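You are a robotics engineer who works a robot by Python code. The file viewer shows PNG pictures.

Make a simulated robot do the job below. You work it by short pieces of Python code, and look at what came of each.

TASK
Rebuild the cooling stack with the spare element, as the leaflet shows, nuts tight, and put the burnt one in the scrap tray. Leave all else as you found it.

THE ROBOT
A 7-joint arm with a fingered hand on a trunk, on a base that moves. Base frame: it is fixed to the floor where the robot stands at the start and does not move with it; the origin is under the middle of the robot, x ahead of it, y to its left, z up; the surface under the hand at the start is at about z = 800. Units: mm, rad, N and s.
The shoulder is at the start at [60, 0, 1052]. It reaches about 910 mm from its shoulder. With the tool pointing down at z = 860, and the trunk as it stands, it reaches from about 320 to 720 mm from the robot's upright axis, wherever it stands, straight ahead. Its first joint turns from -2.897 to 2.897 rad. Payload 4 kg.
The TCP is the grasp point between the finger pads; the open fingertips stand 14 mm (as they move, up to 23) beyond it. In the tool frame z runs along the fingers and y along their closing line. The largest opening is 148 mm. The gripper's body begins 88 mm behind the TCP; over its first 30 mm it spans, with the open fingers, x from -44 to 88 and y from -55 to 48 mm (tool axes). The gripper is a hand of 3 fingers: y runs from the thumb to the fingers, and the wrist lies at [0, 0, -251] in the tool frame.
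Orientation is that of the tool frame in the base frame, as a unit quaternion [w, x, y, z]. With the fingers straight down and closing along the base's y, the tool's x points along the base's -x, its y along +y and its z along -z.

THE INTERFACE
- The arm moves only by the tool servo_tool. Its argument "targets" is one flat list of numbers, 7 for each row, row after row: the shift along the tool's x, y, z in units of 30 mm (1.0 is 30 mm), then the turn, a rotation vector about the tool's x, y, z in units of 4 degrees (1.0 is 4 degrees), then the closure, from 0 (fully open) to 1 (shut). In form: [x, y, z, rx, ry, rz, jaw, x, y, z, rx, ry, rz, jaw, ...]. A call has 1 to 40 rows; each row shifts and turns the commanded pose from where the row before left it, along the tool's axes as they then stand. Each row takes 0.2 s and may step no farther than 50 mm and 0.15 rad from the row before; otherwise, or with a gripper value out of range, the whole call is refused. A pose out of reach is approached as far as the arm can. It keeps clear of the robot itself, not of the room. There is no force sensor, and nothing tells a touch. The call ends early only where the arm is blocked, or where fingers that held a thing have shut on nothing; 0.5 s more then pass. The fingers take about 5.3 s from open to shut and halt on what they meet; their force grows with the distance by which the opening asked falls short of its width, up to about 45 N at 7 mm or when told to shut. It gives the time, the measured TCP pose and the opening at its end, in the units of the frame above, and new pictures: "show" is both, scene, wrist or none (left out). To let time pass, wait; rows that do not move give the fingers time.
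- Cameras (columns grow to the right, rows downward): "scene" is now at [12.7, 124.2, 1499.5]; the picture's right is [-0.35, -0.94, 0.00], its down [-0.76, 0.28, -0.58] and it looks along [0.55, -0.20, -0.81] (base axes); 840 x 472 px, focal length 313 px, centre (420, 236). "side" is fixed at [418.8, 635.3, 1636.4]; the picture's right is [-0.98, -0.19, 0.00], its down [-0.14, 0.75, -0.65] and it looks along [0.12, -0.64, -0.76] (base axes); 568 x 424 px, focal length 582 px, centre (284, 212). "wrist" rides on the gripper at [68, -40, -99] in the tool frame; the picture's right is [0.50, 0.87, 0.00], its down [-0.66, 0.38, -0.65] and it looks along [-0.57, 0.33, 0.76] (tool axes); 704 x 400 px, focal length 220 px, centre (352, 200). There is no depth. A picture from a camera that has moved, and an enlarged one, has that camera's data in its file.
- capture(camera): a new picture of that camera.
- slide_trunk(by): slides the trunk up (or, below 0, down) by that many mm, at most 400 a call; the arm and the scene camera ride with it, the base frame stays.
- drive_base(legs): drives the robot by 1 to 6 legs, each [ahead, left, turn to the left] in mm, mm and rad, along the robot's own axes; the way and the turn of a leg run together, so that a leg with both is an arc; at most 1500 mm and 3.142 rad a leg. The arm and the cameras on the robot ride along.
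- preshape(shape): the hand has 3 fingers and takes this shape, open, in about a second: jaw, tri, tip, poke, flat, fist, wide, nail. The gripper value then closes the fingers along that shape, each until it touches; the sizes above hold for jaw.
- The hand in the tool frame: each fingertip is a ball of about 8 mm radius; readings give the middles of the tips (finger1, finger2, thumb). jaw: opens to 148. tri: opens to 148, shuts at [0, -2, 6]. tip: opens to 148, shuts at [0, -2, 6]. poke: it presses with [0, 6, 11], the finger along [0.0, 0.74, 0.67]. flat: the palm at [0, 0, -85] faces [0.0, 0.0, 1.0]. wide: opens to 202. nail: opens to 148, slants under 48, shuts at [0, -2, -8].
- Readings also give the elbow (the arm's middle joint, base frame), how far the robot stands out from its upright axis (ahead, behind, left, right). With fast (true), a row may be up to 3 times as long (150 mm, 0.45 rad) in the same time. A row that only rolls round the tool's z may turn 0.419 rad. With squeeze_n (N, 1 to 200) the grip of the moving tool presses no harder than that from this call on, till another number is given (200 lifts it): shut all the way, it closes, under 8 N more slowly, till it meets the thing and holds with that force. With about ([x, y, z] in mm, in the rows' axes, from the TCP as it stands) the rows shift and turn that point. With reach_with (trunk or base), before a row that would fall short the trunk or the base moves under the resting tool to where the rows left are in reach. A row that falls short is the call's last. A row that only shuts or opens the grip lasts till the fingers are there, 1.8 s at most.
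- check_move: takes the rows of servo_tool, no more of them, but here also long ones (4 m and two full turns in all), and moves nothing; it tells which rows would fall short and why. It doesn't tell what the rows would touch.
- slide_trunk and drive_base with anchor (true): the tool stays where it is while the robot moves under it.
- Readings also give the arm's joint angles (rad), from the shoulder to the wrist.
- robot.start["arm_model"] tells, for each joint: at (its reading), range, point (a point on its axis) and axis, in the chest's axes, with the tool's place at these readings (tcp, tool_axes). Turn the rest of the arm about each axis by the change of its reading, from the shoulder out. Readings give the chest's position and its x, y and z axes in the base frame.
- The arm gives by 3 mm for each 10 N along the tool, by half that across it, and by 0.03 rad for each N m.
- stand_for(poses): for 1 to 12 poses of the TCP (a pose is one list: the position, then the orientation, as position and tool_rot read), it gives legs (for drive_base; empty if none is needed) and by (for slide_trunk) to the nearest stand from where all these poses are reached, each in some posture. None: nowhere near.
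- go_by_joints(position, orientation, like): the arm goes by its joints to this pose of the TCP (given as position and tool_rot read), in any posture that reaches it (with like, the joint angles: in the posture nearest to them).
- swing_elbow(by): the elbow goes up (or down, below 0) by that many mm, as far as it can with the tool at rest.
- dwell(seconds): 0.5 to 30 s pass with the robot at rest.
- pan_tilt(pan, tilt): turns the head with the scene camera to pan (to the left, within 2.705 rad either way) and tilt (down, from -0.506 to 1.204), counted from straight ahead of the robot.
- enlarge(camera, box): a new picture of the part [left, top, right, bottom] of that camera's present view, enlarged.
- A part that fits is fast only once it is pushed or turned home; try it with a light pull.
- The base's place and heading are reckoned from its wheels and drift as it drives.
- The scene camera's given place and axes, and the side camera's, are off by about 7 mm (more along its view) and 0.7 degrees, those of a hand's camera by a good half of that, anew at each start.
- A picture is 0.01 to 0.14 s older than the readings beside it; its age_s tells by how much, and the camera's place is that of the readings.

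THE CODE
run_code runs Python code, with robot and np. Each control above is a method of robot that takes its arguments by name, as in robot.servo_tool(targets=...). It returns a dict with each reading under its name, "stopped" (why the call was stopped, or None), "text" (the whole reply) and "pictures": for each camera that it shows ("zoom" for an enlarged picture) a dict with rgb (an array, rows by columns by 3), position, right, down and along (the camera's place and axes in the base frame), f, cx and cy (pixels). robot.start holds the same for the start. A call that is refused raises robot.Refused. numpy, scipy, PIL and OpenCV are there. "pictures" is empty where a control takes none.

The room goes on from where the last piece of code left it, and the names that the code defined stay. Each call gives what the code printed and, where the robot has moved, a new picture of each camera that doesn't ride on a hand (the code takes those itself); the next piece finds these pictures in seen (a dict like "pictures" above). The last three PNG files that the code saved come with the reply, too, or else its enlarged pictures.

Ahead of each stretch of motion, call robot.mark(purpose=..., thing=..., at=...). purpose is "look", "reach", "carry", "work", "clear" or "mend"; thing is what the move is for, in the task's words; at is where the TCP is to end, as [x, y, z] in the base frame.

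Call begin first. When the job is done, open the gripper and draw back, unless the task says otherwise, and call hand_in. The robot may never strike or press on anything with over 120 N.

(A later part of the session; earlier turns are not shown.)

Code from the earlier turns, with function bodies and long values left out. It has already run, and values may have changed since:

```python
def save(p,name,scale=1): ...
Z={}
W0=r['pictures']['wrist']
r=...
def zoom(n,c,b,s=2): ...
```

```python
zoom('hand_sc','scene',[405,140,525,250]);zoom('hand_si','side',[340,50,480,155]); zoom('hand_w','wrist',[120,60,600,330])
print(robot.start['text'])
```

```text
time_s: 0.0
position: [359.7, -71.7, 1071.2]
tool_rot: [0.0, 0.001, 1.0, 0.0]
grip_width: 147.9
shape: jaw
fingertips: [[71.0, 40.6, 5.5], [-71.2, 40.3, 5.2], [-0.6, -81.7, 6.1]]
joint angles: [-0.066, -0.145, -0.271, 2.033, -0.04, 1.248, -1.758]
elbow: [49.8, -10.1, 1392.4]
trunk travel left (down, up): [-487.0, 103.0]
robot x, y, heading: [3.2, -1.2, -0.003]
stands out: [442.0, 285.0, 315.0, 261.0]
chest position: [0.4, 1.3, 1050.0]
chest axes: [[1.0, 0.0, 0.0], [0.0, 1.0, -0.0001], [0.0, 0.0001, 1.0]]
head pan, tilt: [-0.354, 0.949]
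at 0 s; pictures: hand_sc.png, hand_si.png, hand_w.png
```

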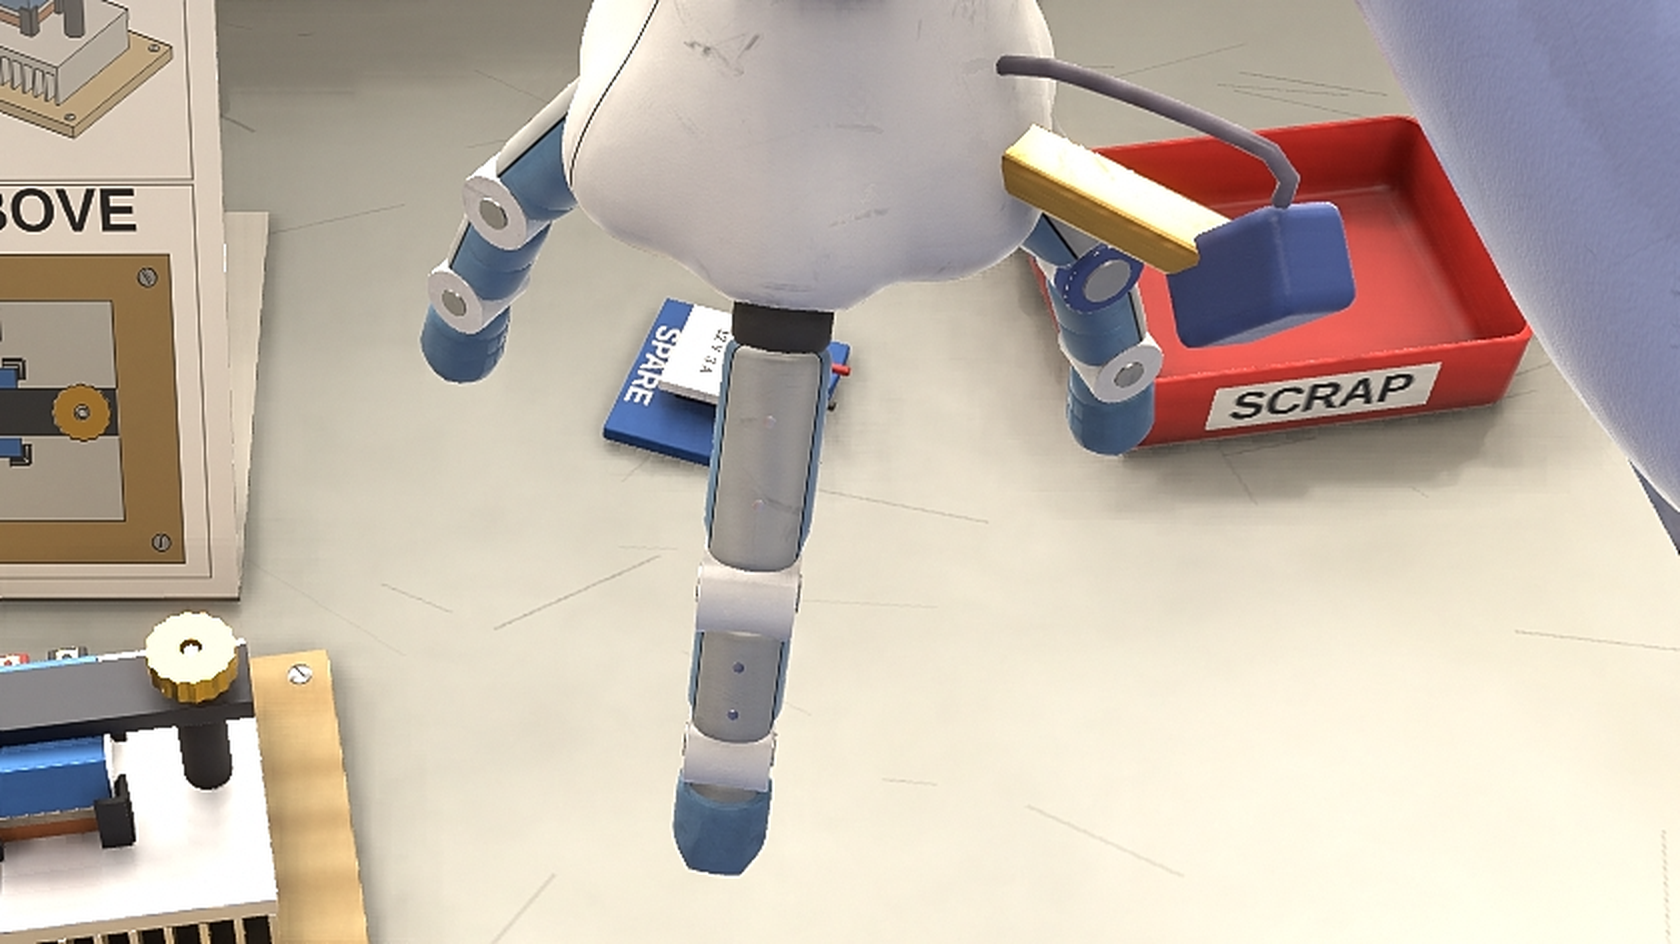

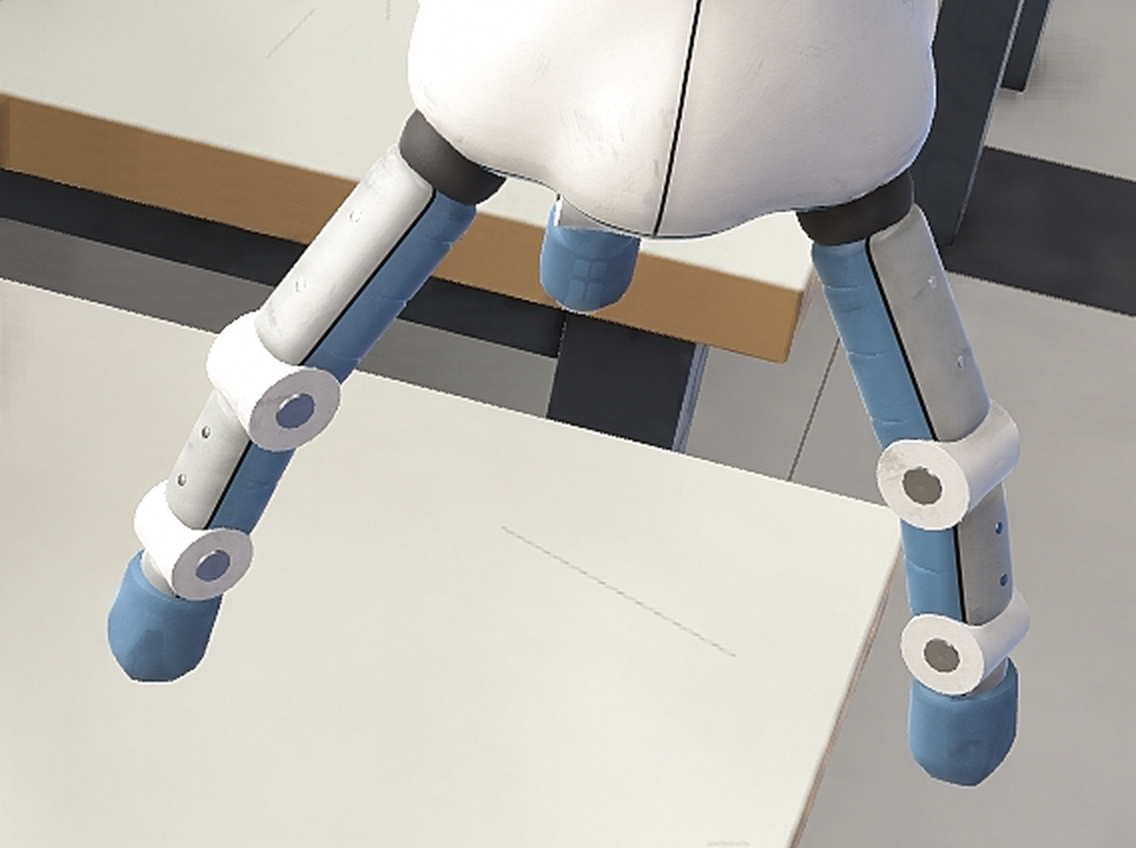

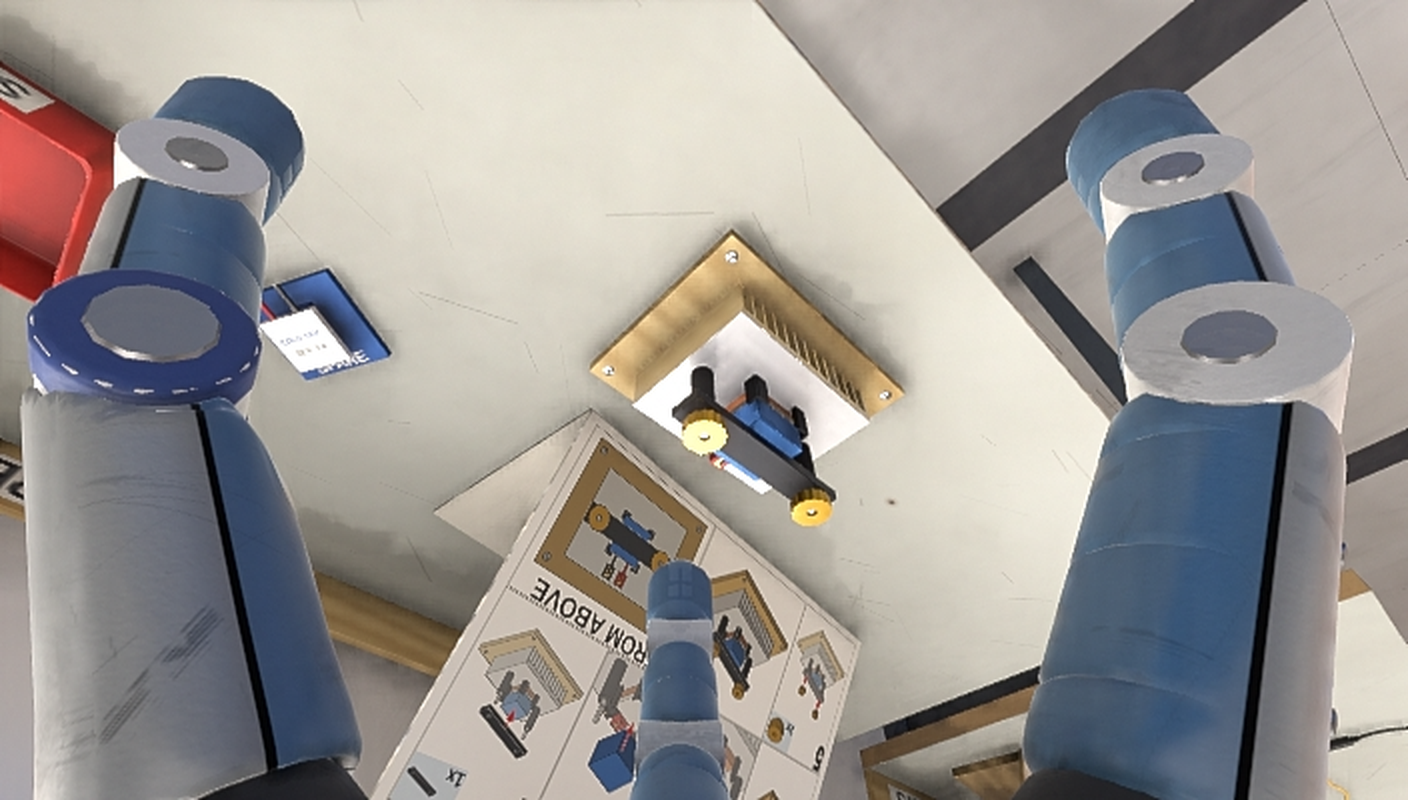

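```python
from scipy.spatial.transform import Rotation as Rot
from scipy.optimize import least_squares
def q2R(q): return Rot.from_quat([q[1],q[2],q[3],q[0]]).as_matrix()
def R2q(R):
    q=Rot.from_matrix(R).as_quat(); return [q[3],q[0],q[1],q[2]]
ST=robot.start
def tag(p,cam,st=None):
    st=st or ST
    p['cam']=cam; p['tcp']=np.array(st['position'],float); p['Rt']=q2R(st['tool_rot']); p['tips']=np.array(st['fingertips']); p.setdefault('s',1)
for n in Z:
    tag(Z[n],'wrist' if n.endswith('_w') else 'side' if n.endswith('_si') else 'scene')
def zoom(n,c,b,s=2):
    r=robot.enlarge(camera=c,box=[int(v) for v in b]); p=r['pictures']['zoom']; p['s']=s; tag(p,c); Z[n]=p; save(p,n+'.png',s); return p
CAL={'scene':np.zeros(6),'side':np.zeros(6),'wrist':np.zeros(6)}
def campose(p,cal=None):
    c=(cal or CAL)[p['cam']]
    R=np.array([p['right'],p['down'],p['along']]).T
    return np.array(p['position'])+R@c[:3], R@Rot.from_rotvec(c[3:]).as_matrix()
def proj(p,X,cal=None):
    if isinstance(p,str): p=Z[p]
    o,R=campose(p,cal); q=(np.asarray(X,float)-o)@R
    return np.stack([p['cx']+p['f']*q[...,0]/q[...,2],p['cy']+p['f']*q[...,1]/q[...,2]],-1)*p['s']
def ray(p,u,v):
    if isinstance(p,str): p=Z[p]
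    o,R=campose(p); d=R@np.array([(u/p['s']-p['cx'])/p['f'],(v/p['s']-p['cy'])/p['f'],1]); return o,d/np.linalg.norm(d)
def onz(p,u,v,z):
    o,d=ray(p,u,v); return o+d*(z-o[2])/d[2]
def tri(*obs):
    A=np.zeros((3,3));b=np.zeros(3);rs=[ray(*o) for o in obs]
    for o,d in rs:
        M=np.eye(3)-np.outer(d,d);A+=M;b+=M@o
    X=np.linalg.solve(A,b); return X,[round(float(np.linalg.norm(np.cross(X-o,d))),2) for o,d in rs]
OBS={
'nutL':[('top_sc',474,217),('top_si',457,532),('all_si',502,380),('top_w',855,720)],
'nutR':[('top_sc',1048,151),('top_si',679,115),('all_si',647,106),('top_w',601,540)],
'sFL':[('top_sc',395,831),('all_si',667,757),('top_w',1031,441)],
'sFR':[('top_sc',1304,718),('top_si',1029,405),('all_si',877,297),('top_w',666,112)],
'sBR':[('top_sc',1232,195),('top_w',373,383)],
'kFL':[('top_sc',451,668),('all_si',657,626),('top_w',992,505)],
'kFR':[('top_sc',1194,577),('top_si',957,346),('all_si',829,260),('top_w',690,244)],
'kBR':[('top_sc',1141,139),('top_si',455,179),('all_si',499,148),('top_w',433,464)],
'kBL':[('all_si',305,496),('top_w',740,674)],
'spA':[('spare_si',577,223),('spare_w',318,431)],
'spB':[('spare_si',741,372),('spare_w',574,350)],
'spC':[('spare_si',513,496),('spare_w',762,589),('hand_sc',659,381)],
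'spD':[('spare_si',351,339),('spare_w',524,664),('hand_sc',693,305)],
'padC':[('spare_si',497,675),('spare_w',962,585),('hand_sc',603,430)],
'padD':[('spare_si',215,402),('spare_w',553,704),('hand_sc',666,299)],
'blkFR':[('top_sc',902,343),('top_si',719,350),('top_w',730,495)],
'blkFL':[('top_sc',670,368),('top_si',633,519),('top_w',831,572)],
'blkBR':[('top_sc',888,166),('top_si',511,280)],
'blkBL':[('top_sc',663,189),('top_si',420,447),('top_w',723,645)],
'barFL':[('top_sc',397,331),('top_si',483,676),('top_w',913,684)],
'barFR':[('top_sc',1153,241),('top_si',767,123),('top_w',587,443)],
'knot':[('all_si',517,765),('top_w',1044,694)],
}
def cap(fi,sg,par):
    a=np.radians([30,150,270][fi]); r,z,w=par
    return np.array([r*np.cos(a)-sg*w*np.sin(a),r*np.sin(a)+sg*w*np.cos(a),z])
CAPS=[('hand_w',2,1,0,197,153),('hand_w',2,1,1,152,319),('hand_w',0,-1,0,1172,166),('hand_w',0,-1,1,1230,334),
('hand_si',1,-1,0,211,566),('hand_si',1,-1,1,296,411),('hand_si',0,1,0,941,656),('hand_si',0,1,1,921,486),
('hand_sc',1,-1,0,453,299),('hand_sc',1,-1,1,492,212),('hand_sc',2,1,0,1129,374),('hand_sc',2,1,1,1106,279)]
def BA(verbose=True):
    names=list(OBS); X0=[tri(*OBS[n])[0] for n in names]
    def unpack(x):
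        cal={'scene':x[0:6],'side':x[6:12],'wrist':x[12:18]}; return cal,x[18:24].reshape(2,3),x[24:].reshape(-1,3)
    def res(x):
        cal,par,X=unpack(x); r=[]
        for c,k in [('scene',1),('side',1),('wrist',.55)]:
            r+=list(cal[c][:3]/(np.array([4,4,7])*k))+list(cal[c][3:]/(0.008*k))
        for n,P in zip(names,X):
            for pn,u,v in OBS[n]:
                p=Z[pn]; k=np.linalg.norm(P-p['position'])/p['f']/p['s']
                r+=list((proj(p,P,cal)-[u,v])*k/0.3)
        for pn,fi,sg,j,u,v in CAPS:
            p=Z[pn];P=p['tcp']+p['Rt']@cap(fi,sg,par[j]); k=np.linalg.norm(P-p['position'])/p['f']/p['s']
            r+=list((proj(p,P,cal)-[u,v])*k/0.5)
        return np.array(r)
    x0=np.concatenate([CAL['scene'],CAL['side'],CAL['wrist'],[80,-20,9,72,-50,10],np.ravel(X0)])
    s=least_squares(res,x0,x_scale='jac'); cal,par,X=unpack(s.x)
    CAL.update({k:v.copy() for k,v in cal.items()})
    if verbose: print('rms',np.sqrt(np.mean(s.fun**2)),np.abs(s.fun).max()); print(CAL); print(par)
    return dict(zip(names,X))
np.set_printoptions(precision=3,suppress=True,linewidth=150)
P=BA()
for n in P: print(n,P[n].round(1),tri(*OBS[n])[1])
d=lambda a,b:round(np.linalg.norm(P[a]-P[b]),1)
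print(d('nutL','nutR'),d('kFL','kFR'),d('kFR','kBR'),d('spA','spB'),d('spB','spC'),d('spC','spD'),d('spD','spA'),d('blkFR','blkFL'),d('blkFR','blkBR'),d('barFL','barFR'))
```

```text
rms 2.602410815232478 16.708863427389527
{'scene': array([ 5.283, -6.457, 14.698,  0.005, -0.013,  0.013]), 'side': array([-15.499,  -5.589,  24.528,   0.013,   0.028,   0.01 ]), 'wrist': array([-2.679,  8.678, -4.996, -0.008,  0.013, -0.014])}
[[ 76.885 -24.566   8.285]
 [ 65.429 -55.546   9.115]]
nutL [519.1 117.4 919.5] [0.43, 0.77, 0.71, 1.21]
nutR [497.7  26.2 919.8] [0.06, 0.1, 0.23, 0.26]
sFL [468.5 160.5 830.8] [0.16, 1.44, 1.29]
sFR [433.5   8.6 831.9] [0.38, 0.34, 0.32, 0.77]
sBR [547.2 -16.1 832.5] [0.11, 0.11]
kFL [475.4 142.8 862.1] [0.27, 0.9, 0.68]
kFR [447.4  22.1 862.9] [0.1, 0.26, 0.35, 0.38]
kBR [540.    1.4 864.6] [0.05, 0.18, 0.13, 0.01]
kBL [567.6 122.3 864.4] [1.24, 1.24]
spA [ 612.4 -217.7  850.2] [0.01, 0.01]
spB [ 584.9 -193.3  849.2] [0.09, 0.09]
spC [ 611.4 -166.1  847.2] [0.3, 0.37, 0.1]
spD [ 638.5 -189.9  849.3] [0.03, 0.27, 0.25]
padC [ 609.8 -145.7  833.5] [0.24, 0.57, 0.34]
padD [ 657.9 -188.6  835.6] [0.1, 0.31, 0.4]
blkFR [485.7  57.2 897.5] [0.18, 0.18, 0.13]
blkFL [494.1  94.5 898. ] [0.07, 0.58, 0.64]
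blkBR [522.2  49.2 898.4] [0.07, 0.07]
blkBL [530.7  86.4 898.4] [0.38, 0.45, 0.78]
barFL [511.7 134.4 905.4] [0.17, 1.14, 1.24]
barFR [483.8  13.9 906.4] [0.26, 0.11, 0.3]
knot [507.4 193.4 879.7] [5.74, 5.74]
93.7 124.0 94.9 36.7 38.0 36.1 38.1 38.2 37.4 123.7
at 0 s; pictures: none, as the robot has not moved
```

```python
OBS.pop('knot')
for k in CAL: CAL[k]=np.zeros(6)
P=BA()
for n in P: print(n,P[n].round(1),tri(*OBS[n])[1])
print(d('nutL','nutR'),d('kFL','kFR'),d('kFR','kBR'),d('spA','spB'),d('spB','spC'),d('spC','spD'),d('spD','spA'),d('blkFR','blkFL'),d('blkFR','blkBR'),d('barFL','barFR'))
```

```text
rms 0.5559280668901874 2.0053331375119443
{'scene': array([ 0.701,  0.313,  5.914,  0.   , -0.008,  0.01 ]), 'side': array([-4.025,  0.523, -0.23 ,  0.003,  0.007,  0.003]), 'wrist': array([-1.8  ,  1.694,  0.648,  0.   ,  0.004, -0.009])}
[[ 79.23  -13.072   8.631]
 [ 67.281 -45.134   9.404]]
nutL [525.2 122.8 897.4] [0.14, 0.1, 0.13, 0.12]
nutR [504.1  28.3 897.4] [0.11, 0.04, 0.15, 0.06]
sFL [473.  167.7 804.6] [0.06, 0.13, 0.13]
sFR [437.8   9.8 804.9] [0.15, 0.05, 0.07, 0.1]
sBR [556.3 -16.5 804.5] [0.14, 0.14]
kFL [480.  149.3 837.6] [0.18, 0.3, 0.47]
kFR [451.9  24.  837.9] [0.43, 0.15, 0.36, 0.31]
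kBR [549.4   2.1 837.6] [0.33, 0.17, 0.19, 0.23]
kBL [577.  127.9 838.1] [0.28, 0.28]
spA [ 631.4 -231.5  815. ] [0.0, 0.0]
spB [ 601.4 -204.8  815. ] [0.21, 0.21]
spC [ 628.9 -175.7  813.7] [0.15, 0.25, 0.14]
spD [ 658.3 -201.4  814.9] [0.03, 0.15, 0.16]
padC [ 626.8 -153.9  799.5] [0.04, 0.32, 0.31]
padD [ 679.1 -200.3  799.8] [0.14, 0.06, 0.19]
blkFR [491.3  60.5 874.4] [0.17, 0.21, 0.29]
blkFL [499.7  99.1 875. ] [0.08, 0.14, 0.11]
blkBR [529.5  52.1 874.5] [0.07, 0.07]
blkBL [538.2  90.6 874.7] [0.34, 0.26, 0.1]
barFL [517.8 140.4 882.6] [0.45, 0.2, 0.34]
barFR [489.8  15.5 883.3] [0.33, 0.2, 0.35]
96.9 128.4 100.0 40.1 40.1 39.1 40.4 39.6 39.1 128.0
at 0 s; pictures: none, as the robot has not moved
```

```python
C=(P['nutL']+P['nutR'])/2; C[2]=0
el=P['kFL']-P['kFR']+P['kBL']-P['kBR']+P['sFL']-P['sFR']; el[2]=0; el/=np.linalg.norm(el); eb=np.array([el[1],-el[0],0]); ez=np.array([0,0,1.])
print(C,np.degrees(np.arctan2(eb[1],eb[0])))
def toS(X): X=np.asarray(X)-C; return np.array([X@eb,X@el,X[2]]).round(1)
def frS(b,l,z): return C+b*eb+l*el+z*ez
for n in P: print(n,toS(P[n]))
T=lambda *o:(toS(tri(*o)[0]),tri(*o)[1])
print('nut edge',[toS(onz('top_si',u,v,897.4)) for u,v in [(378,535),(538,535),(604,120),(755,120)]])
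print('bar bottom FL',T(('top_sc',403,357),('top_si',483,703),('top_w',909,666)))
print('bar BL top',toS(onz('top_si',360,635,883)))
print('guide FL top inner end front',T(('top_sc',716,432),('top_si',669,556)))
print('guide FL bot inner end front',T(('top_sc',732,513),('top_si',667,627)))
print('guide FL top side end',T(('top_sc',655,401),('top_si',592,581)))
print('guide FR top inner end front',T(('top_sc',885,412),('top_si',733,428)))
print('guide FR bot inner end front',T(('top_sc',898,491),('top_si',728,502)))
print('post L',[toS(onz('top_si',u,v,837.8)) for u,v in [(416,735),(504,735),(460,768)]])
for z in (848,850,852): print('leadtips',z,[toS(onz('top_si',u,v,z)) for u,v in [(334,442),(377,367),(325,421),(297,463),(366,486)]])
zoom('leaf_sc','scene',[210,85,410,220]); zoom('leafall_si','side',[0,80,270,424]); zoom('nut_si','side',[262,250,298,290])
```

```text
[514.646  75.561   0.   ] -12.543257276804903
nutL [  0.1  48.4 897.4]
nutR [ -0.1 -48.4 897.4]
sFL [-60.7  80.9 804.6]
sFR [-60.8 -80.8 804.9]
sBR [ 60.6 -80.8 804.5]
kFL [-49.8  64.4 837.6]
kFR [-50.1 -63.9 837.9]
kBR [ 49.9 -64.2 837.6]
kBL [ 49.5  64.7 838.1]
spA [ 180.6 -274.3  815. ]
spB [ 145.6 -254.8  815. ]
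spC [ 166.  -220.4  813.7]
spD [ 200.3 -239.1  814.9]
padC [ 159.3 -199.6  799.5]
padD [ 220.5 -233.5  799.8]
blkFR [-19.5 -19.8 874.4]
blkFL [-19.7  19.7 875. ]
blkBR [ 19.6 -19.7 874.5]
blkBL [ 19.8  19.8 874.7]
barFL [-11.   64.  882.6]
barFR [-11.2 -64.  883.3]
nut edge [array([ 11.8,  54.3, 897.4]), array([-12.3,  43.9, 897.4]), array([ 11.6, -42.1, 897.4]), array([-12.6, -52.6, 897.4])]
bar bottom FL (array([-11. ,  64.4, 875.4]), [0.47, 0.28, 0.36])
bar BL top [ 10.7  64.6 883. ]
guide FL top inner end front (array([-24.3,  14.5, 860.7]), [0.63, 0.63])
guide FL bot inner end front (array([-25.1,  14.8, 838.7]), [0.19, 0.19])
guide FL top side end (array([-14.6,  24.6, 859.8]), [0.12, 0.12])
guide FR top inner end front (array([-24.6, -14.7, 861.3]), [0.5, 0.5])
guide FR bot inner end front (array([-24.8, -14.5, 838.8]), [0.03, 0.03])
post L [array([  6.7,  51.9, 837.8]), array([ -7.3,  45.9, 837.8]), array([ -3. ,  55.1, 837.8])]
leadtips 848 [array([ 42.1,   7.3, 848. ]), array([ 41.9, -10.9, 848. ]), array([ 45.5,   3.7, 848. ]), array([ 46.3,  14.1, 848. ]), array([ 33. ,  13.8, 848. ])]
leadtips 850 [array([ 41.5,   8.6, 850. ]), array([ 41.3,  -9.5, 850. ]), array([ 44.9,   5.1, 850. ]), array([ 45.6,  15.4, 850. ]), array([ 32.4,  15.1, 850. ])]
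leadtips 852 [array([ 40.8,  10. , 852. ]), array([ 40.6,  -8.2, 852. ]), array([ 44.2,   6.4, 852. ]), array([ 44.9,  16.7, 852. ]), array([ 31.7,  16.4, 852. ])]
at 0 s; pictures: leaf_sc.png, leafall_si.png, nut_si.png
```

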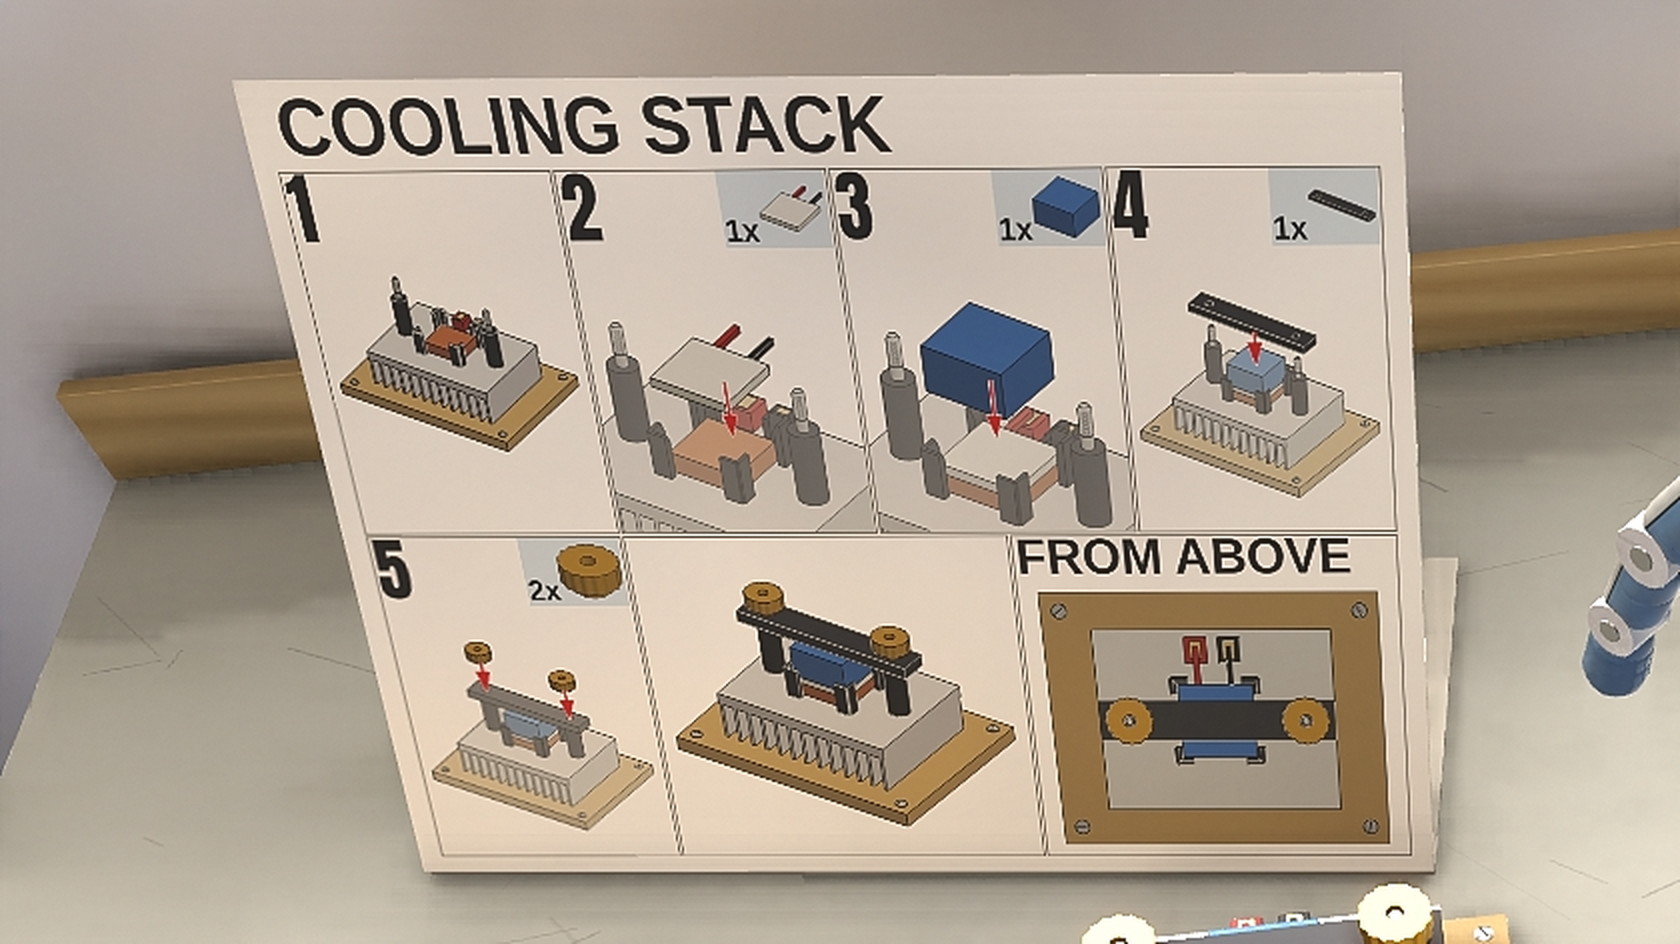

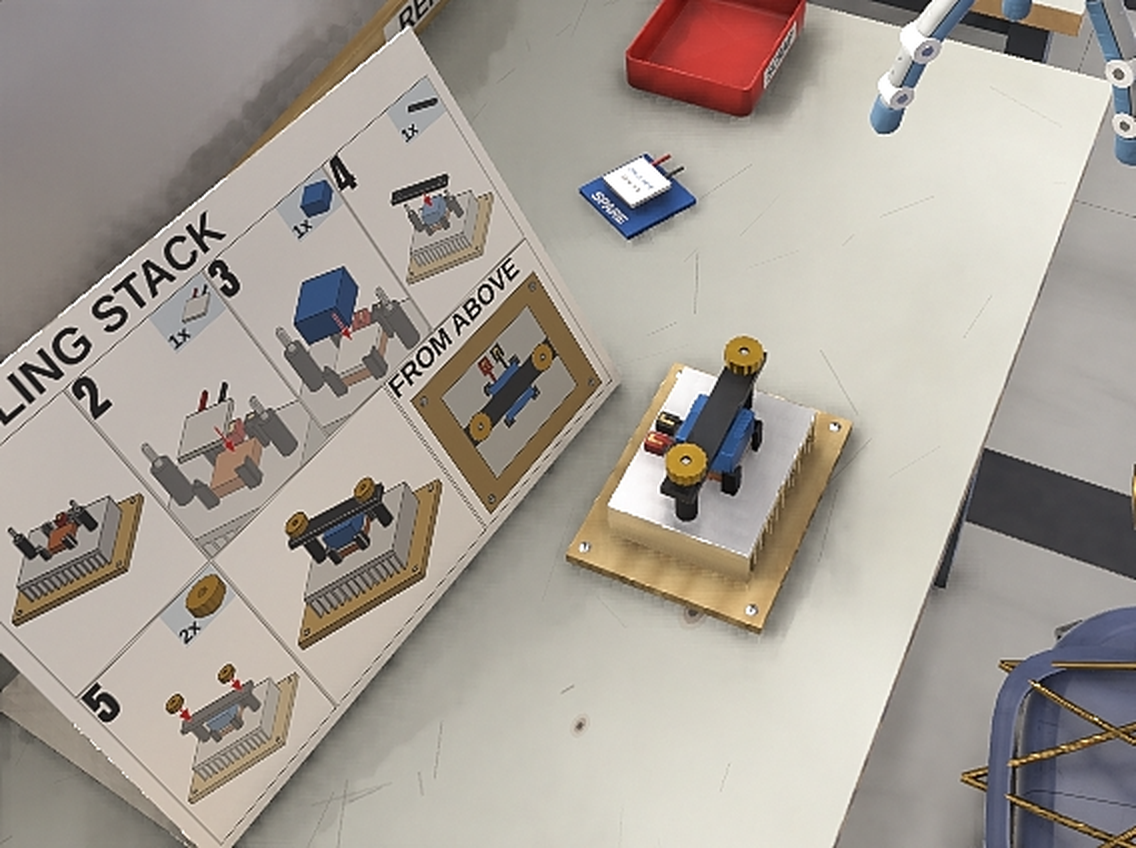

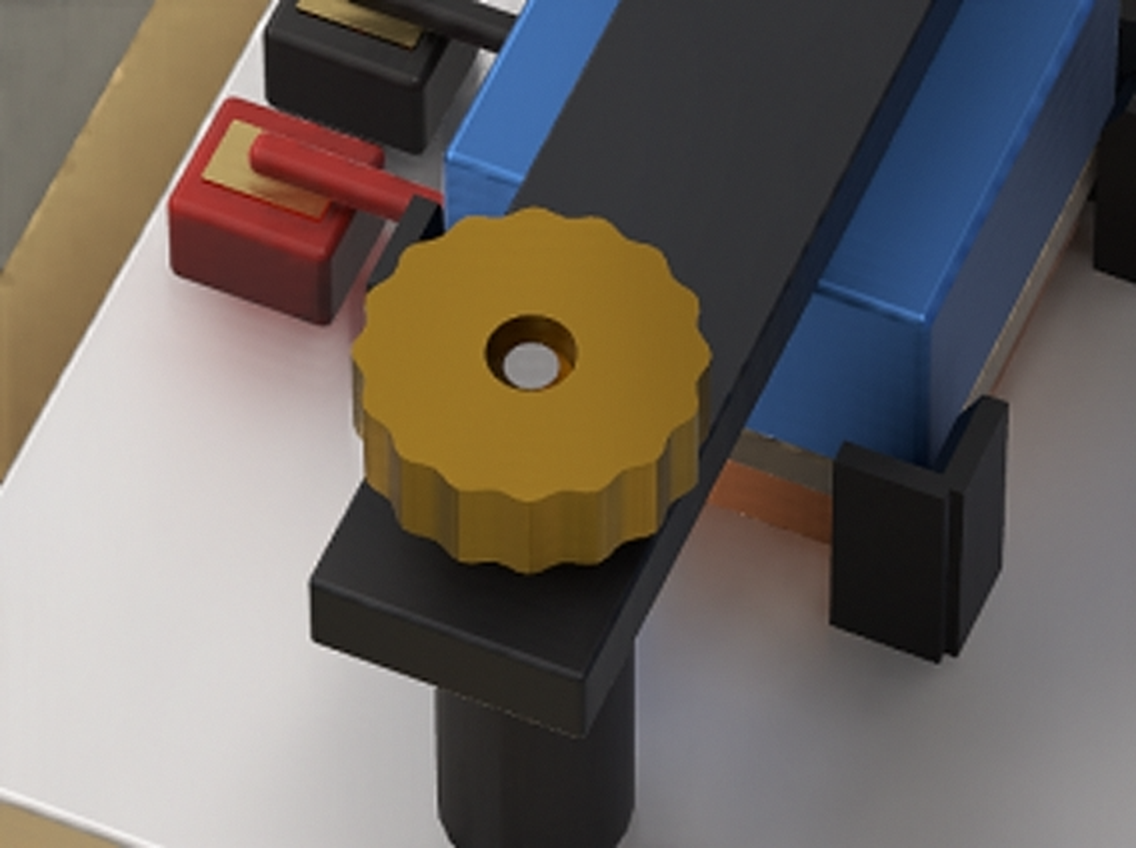

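```python
LF={'TR':tri(('leaf_sc',1401,72),('leafall_si',412,27)),'BR':tri(('leaf_sc',1433,869),('leafall_si',620,381)),'BL':tri(('leaf_sc',424,871),('leafall_si',222,856))}
for k,v in LF.items(): print(k,v[0].round(1),v[1],toS(v[0]))
print('TL',onz('leaf_sc',233,81,LF['TR'][0][2]))
print('table edge',[onz('leafall_si',u,v,794.5).round() for u,v in [(1110,88),(940,585),(833,846),(830,8)]])
print('tray rim', tri(('tray_si',958,215),('hand_sc',1530,330)),[onz('tray_si',u,v,825).round() for u,v in [(275,455),(520,100),(965,210),(750,580)]],onz('tray_si',735,685,794.5))
print('board bottom',T(('top_sc',353,915),('all_si',690,817)),T(('top_sc',1365,786),('top_w',667,44)))
# nut rim height
a=onz('nut_si',529,502,897.4)
for z in (889,887,885): print(z,proj('nut_si',[a[0],a[1],z]))
print('stud top',[ (z,proj('nut_si',frS(0,48.4,z))) for z in (897.4,896,895)])
print('elem',[ (z,proj('nut_si',frS(-12,20,z))) for z in (853,851,848,846,838)])
AM=robot.start['arm_model']
def fk(q,chest=None):
    R=np.eye(3);t=np.zeros(3);pts=[]
    for i in range(7):
        a=R@np.array(AM['axis'][i]);p=R@np.array(AM['point'][i])+t;pts.append(p)
        Q=Rot.from_rotvec(a/np.linalg.norm(a)*(q[i]-AM['at'][i])).as_matrix()
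        R=Q@R;t=Q@(t-p)+p
    return R@np.array(AM['tcp'])+t,R@np.array(AM['tool_axes']).T,pts
def Rdown(yaw):  # yaw: turn of the hand about base +z from the start orientation, degrees
    return Rot.from_euler('z',yaw,degrees=True).as_matrix()@np.diag([-1.,1,-1])
print(robot.stand_for(poses=[list(P['nutL'])+R2q(Rdown(0)),list(P['nutR'])+R2q(Rdown(0)),[630,-203,815]+R2q(Rdown(0)),[620,-370,830]+R2q(Rdown(0))])['text'])
```

```text
TR [ 739.7  -62.9 1062.2] [0.56, 0.56] [ 249.8  -86.3 1062.2]
BR [601.6  -8.8 796.9] [0.76, 0.76] [103.2 -63.5 796.9]
BL [747.8 384.3 804.6] [1.19, 1.19] [160.5 352.  804.6]
TL [ 891.72   331.823 1062.207]
table edge [array([ 241., -422.,  794.]), array([353., 120., 794.]), array([401., 308., 794.]), array([ 505., -491.,  794.])]
tray rim (array([ 526.992, -459.854,  829.84 ]), [0.5, 0.5]) [array([ 671., -345.,  825.]), array([ 641., -492.,  825.]), array([ 526., -468.,  825.]), array([ 555., -322.,  825.])] [ 557.399 -320.349  794.5  ]
board bottom (array([-71. ,  90. , 795.4]), [0.18, 0.18]) (array([-71.2, -90.5, 795.6]), [0.2, 0.2])
889 [529.21 568.45]
887 [529.325 584.007]
885 [529.439 599.511]
stud top [(897.4, array([532.759, 348.137])), (896, array([532.835, 359.261])), (895, array([532.889, 367.191]))]
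elem [(853, array([825.493, 456.183])), (851, array([825.129, 471.097])), (848, array([824.585, 493.381])), (846, array([824.224, 508.177])), (838, array([822.792, 566.897]))]
legs: [[75.0, -150.0, 0.0]]
by: 0.0
at 0 s; pictures: scene, side
```

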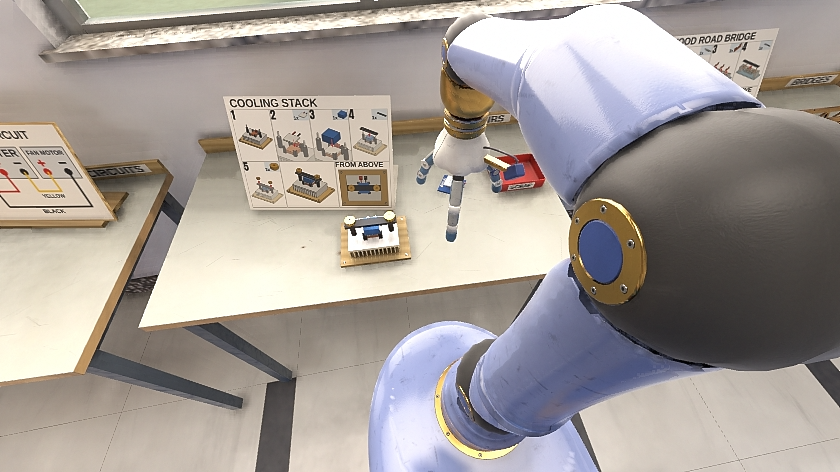

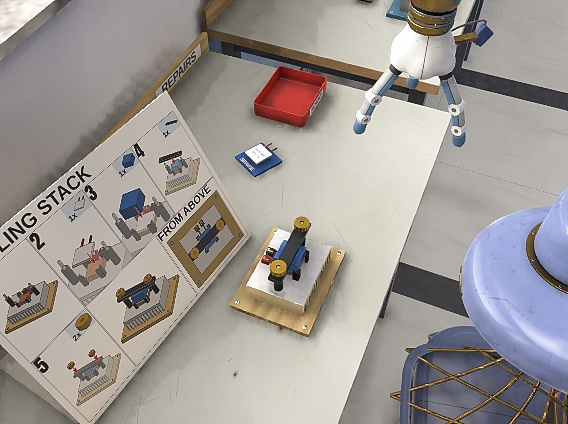

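```python
CMD={'p':np.array(ST['position'],float),'R':Rdown(0),'yaw':0.0,'jaw':0.0}
LOG=[]
def yawof(R): return np.degrees(np.arctan2(-R[0,1],R[1,1]))
def J(w): return float(np.clip(1-w/148.,0,1))
def rows_for(poses):
    p,R=CMD['p'].copy(),CMD['R'].copy(); rows=[]
    for (pn,Rn,j) in poses:
        rows.append(list(R.T@(pn-p)/30)+list(np.degrees(Rot.from_matrix(R.T@Rn).as_rotvec())/4)+[j]); p,R=np.array(pn,float),Rn
    return [[round(float(v),6) for v in r] for r in rows]
def status(r):
    global ST
    ST=r; LOG.append({k:v for k,v in r.items() if k!='pictures'})
    R=q2R(r['tool_rot']); t=np.array(r['fingertips'])
    print('t',r['time_s'],'pos',r['position'],'err',(np.array(r['position'])-CMD['p']).round(1),'roterr',np.degrees(Rot.from_matrix(R@CMD['R'].T).as_rotvec()).round(2),'w',r['grip_width'],'tip r',np.hypot(t[:,0],t[:,1]).round(1),'z',t[:,2],'q',r['joint angles'],'stop',r['stopped'])
def run(poses,yaw_end=None,**kw):
    for i in range(0,len(poses),40):
        part=poses[i:i+40]
        r=robot.servo_tool(targets=[v for row in rows_for(part) for v in row],**kw)
        CMD.update(p=np.array(part[-1][0],float),R=part[-1][1],jaw=part[-1][2]); status(r)
        if r['stopped']: print(r['text']); break
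    if yaw_end is not None: CMD['yaw']=yaw_end
    return r
def path(pts,yaw=None,jaw=None,step=30,dyaw=8.2,rad=25,nmin=1,yspan=(0,1)):
    """flowing path through pts with rounded corners; yaw is spread over yspan of the way"""
    W=[CMD['p']]+[np.array(p,float) for p in pts]; D=[W[0]]
    for i in range(1,len(W)-1):
        a,b,c=W[i-1],W[i],W[i+1]; la,lc=np.linalg.norm(a-b),np.linalg.norm(c-b); r=min(rad,la/2,lc/2)
        A=b+(a-b)/la*r; B=b+(c-b)/lc*r
        D+=[(1-t)**2*A+2*t*(1-t)*b+t*t*B for t in np.linspace(0,1,9)]
    D.append(W[-1]); D=np.array(D); s=np.r_[0,np.cumsum(np.linalg.norm(np.diff(D,axis=0),axis=1)+1e-9)]
    y0=CMD['yaw']; yaw=y0 if yaw is None else yaw; jaw=CMD['jaw'] if jaw is None else jaw
    n=max(nmin,int(np.ceil(s[-1]*1.3/step)),int(np.ceil(abs(yaw-y0)/dyaw/(yspan[1]-yspan[0]))))
    out=[]
    for k in range(1,n+1):
        t=k/n; e=0.4*t+0.6*(3*t*t-2*t**3); ty=np.clip((t-yspan[0])/(yspan[1]-yspan[0]),0,1)
        out.append((np.array([np.interp(e*s[-1],s,D[:,i]) for i in range(3)]),Rdown(y0+(yaw-y0)*ty),jaw))
    return out,yaw
def go(pts,yaw=None,jaw=None,kw={},**k):
    ps,y=path(pts,yaw,jaw,**k); return run(ps,y,**kw)
def check(pts,yaw=None,**k):
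    ps,y=path(pts,yaw,**k); print(len(ps),robot.check_move(targets=[v for row in rows_for(ps) for v in row])['text'])
NR=P['nutR'].copy(); NL=P['nutL'].copy()
check([NR+[0,0,50]],-245)
check([[580,-385,900],[580,-385,830]],-160)
check([[630,-203,900],[640,-192,825]],-222)
```

```text
30 every row is in reach
fingertips at the last pose, as now bent (base frame): [[496.0, -53.0, 941.0], [436.0, 76.0, 941.0], [578.0, 63.0, 941.0]]
21 every row is in reach
fingertips at the last pose, as now bent (base frame): [[660.0, -399.0, 825.0], [527.0, -448.0, 825.0], [551.0, -308.0, 825.0]]
28 every row is in reach
fingertips at the last pose, as now bent (base frame): [[665.0, -270.0, 819.0], [559.0, -175.0, 819.0], [694.0, -131.0, 819.0]]
at 0 s; pictures: scene, side
```

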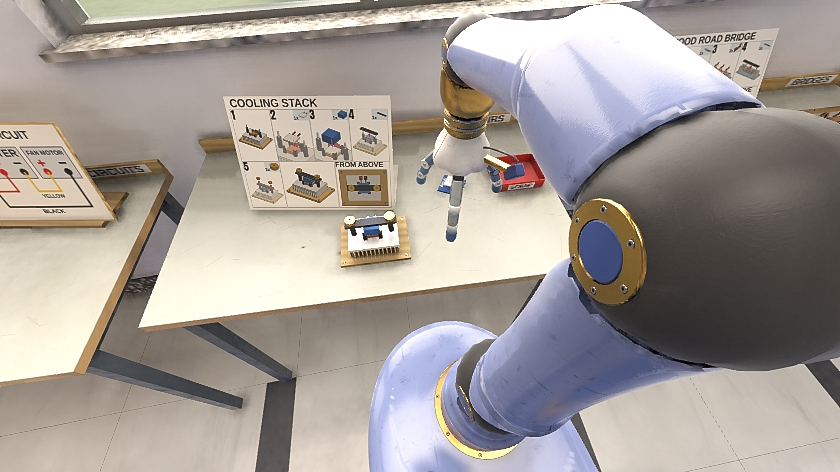

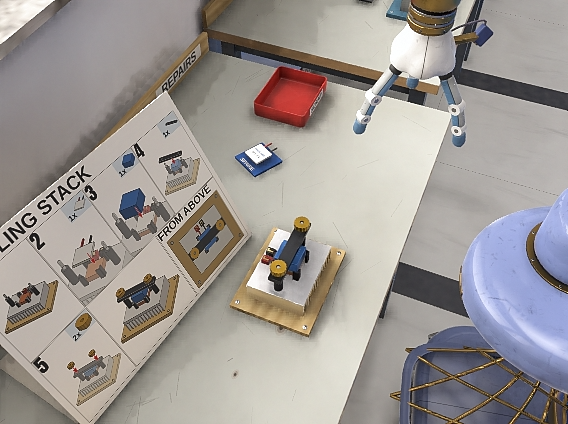

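```python
tgt=NR+[0,0,42]
robot.mark(purpose='reach',thing='right nut',at=[float(v) for v in NR+[0,0,8]])
r=go([NR+[-15,-10,95],tgt],-243,J(40),rad=40)
r=robot.capture(camera='wrist'); save(r['pictures']['wrist'],'w.png',1.5)
zoom('a_w','wrist',[230,60,480,260]); zoom('a_si','side',[245,150,365,300])
```

```text
t 6.4 pos [503.4, 28.1, 938.0] err [-0.7 -0.2 -1.4] roterr [ 0.06  0.1  -0.18] w 39.1 tip r [27.7 28.  27.6] z [6.3 5.6 5.7] q [-0.387, 0.414, -0.405, 1.812, 0.197, 0.958, 2.573] stop None
at 6 s; pictures: scene, side, w.png, a_w.png, a_si.png
```

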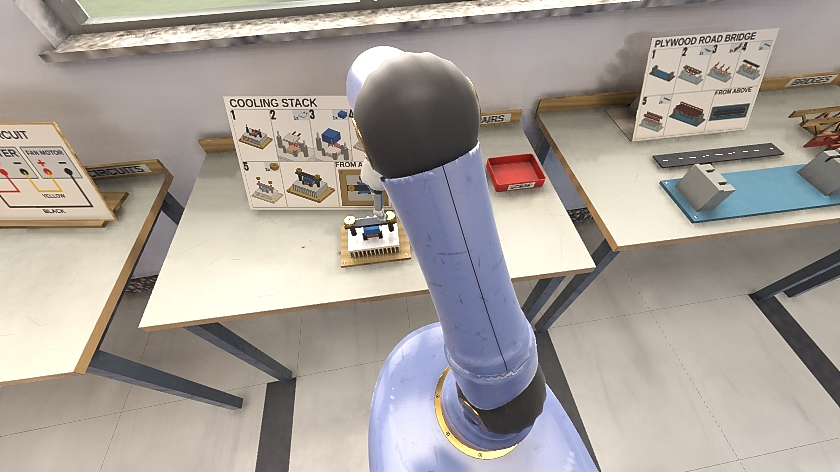

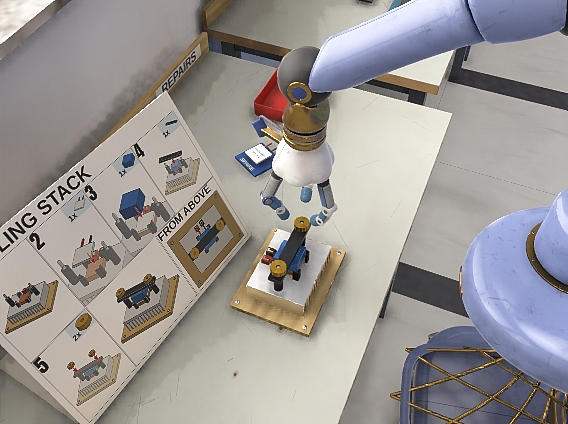

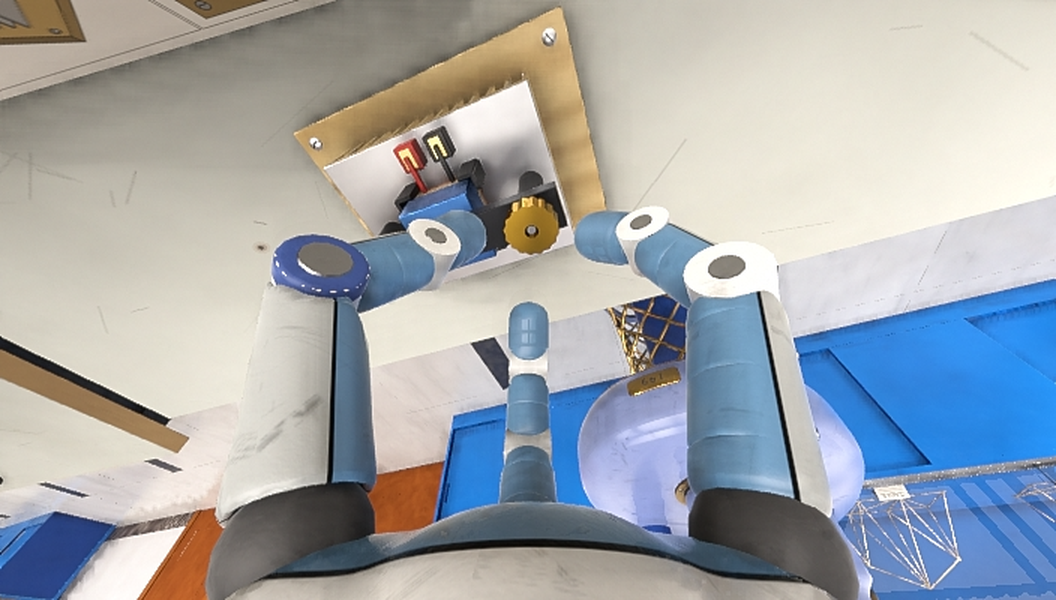

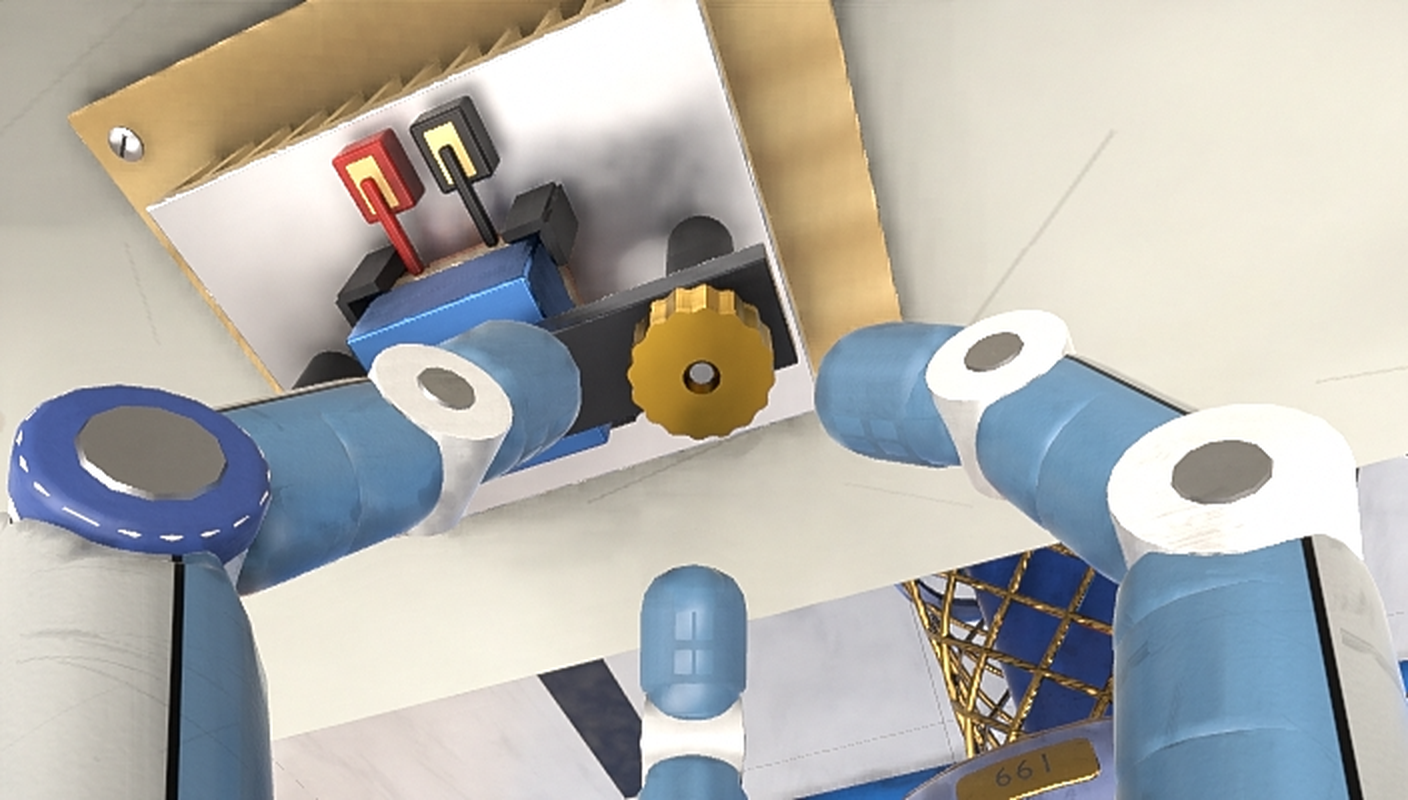

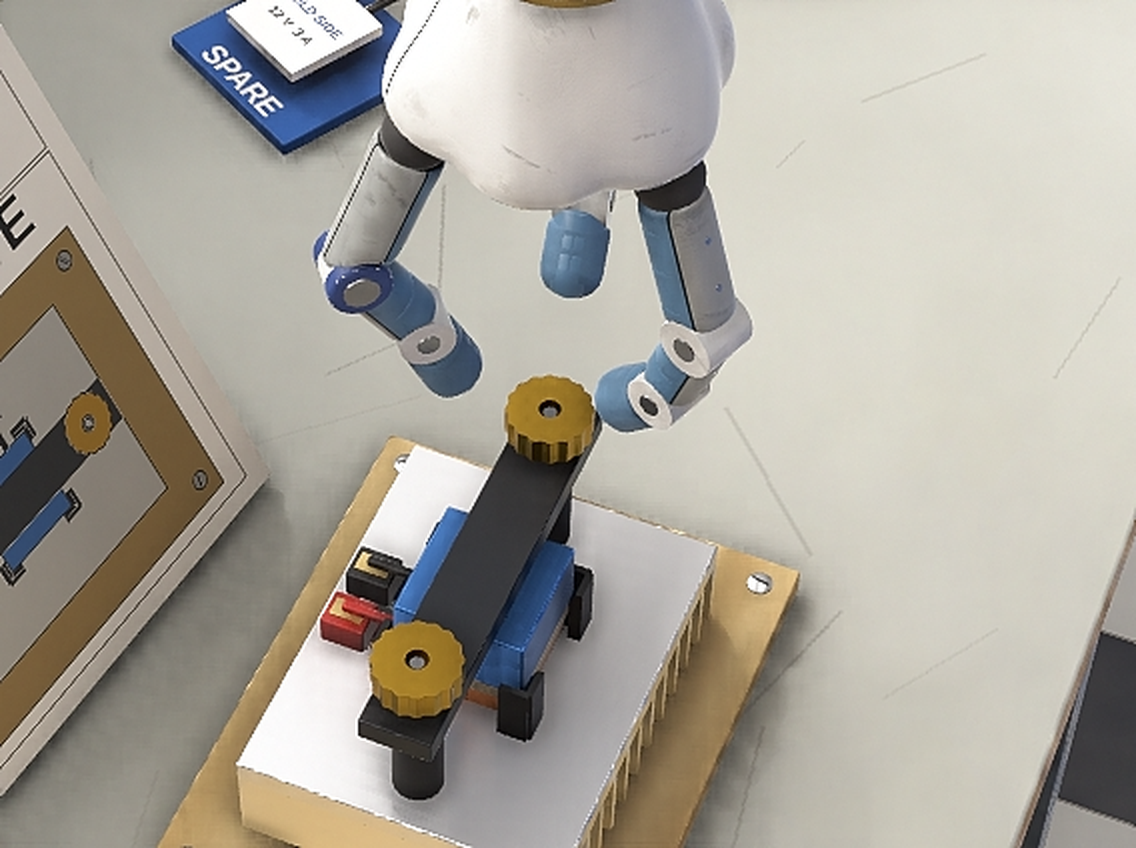

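```python
for n in ['nutR','sBL','kBL','blkBR','blkBL','blkFR','barFR']:
    if n in P: print(n,proj('a_w',P[n]))
print(proj('a_si',P['nutR']))
zoom('a2_w','wrist',[180,0,420,190]); zoom('a_sc','scene',[335,165,420,245])
p=Z['a_w']; print(p['Rt'].T@(p['position']-p['tcp']), p['Rt'].T@np.array([p['right'],p['down'],p['along']]).T)
p=Z['top_w']; print(p['Rt'].T@(p['position']-p['tcp']), p['Rt'].T@np.array([p['right'],p['down'],p['along']]).T)
print(Z['a_sc']['position'],Z['a_sc']['along'],ST['text'])
```

```text
nutR [699.03  365.102]
kBL [146.728 202.467]
blkBR [522.42  265.574]
blkBL [345.911 330.347]
blkFR [605.613 429.182]
barFR [794.035 353.86 ]
[549.908 408.284]
[ 67.577 -39.268 -99.556] [[ 0.501 -0.654 -0.567]
 [ 0.865  0.38   0.327]
 [ 0.002 -0.654  0.756]]
[ 68.422 -38.937 -98.8  ] [[ 0.501 -0.656 -0.564]
 [ 0.865  0.38   0.328]
 [-0.001 -0.653  0.758]]
[  12.8  124.3 1499.5] [ 0.546 -0.202 -0.813] time_s: 6.4
position: [503.4, 28.1, 938.0]
tool_rot: [0.0, 0.852, -0.524, -0.001]
grip_width: 39.1
shape: jaw
fingertips: [[23.8, 14.1, 6.3], [-23.7, 14.9, 5.6], [0.5, -27.6, 5.7]]
joint angles: [-0.387, 0.414, -0.405, 1.812, 0.197, 0.958, 2.573]
elbow: [218.3, 49.6, 1348.0]
joints allow a turn about the tool's z of: [1.047, -6.283]
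trunk travel left (down, up): [-487.0, 103.0]
robot x, y, heading: [3.2, -1.2, -0.003]
stands out: [596.0, 285.0, 316.0, 261.0]
chest position: [0.5, 1.3, 1050.0]
chest axes: [[1.0, 0.0, -0.0001], [0.0, 1.0, -0.0001], [0.0001, 0.0001, 1.0]]
head pan, tilt: [-0.354, 0.949]
at 6 s; pictures: a2_w.png, a_sc.png
```

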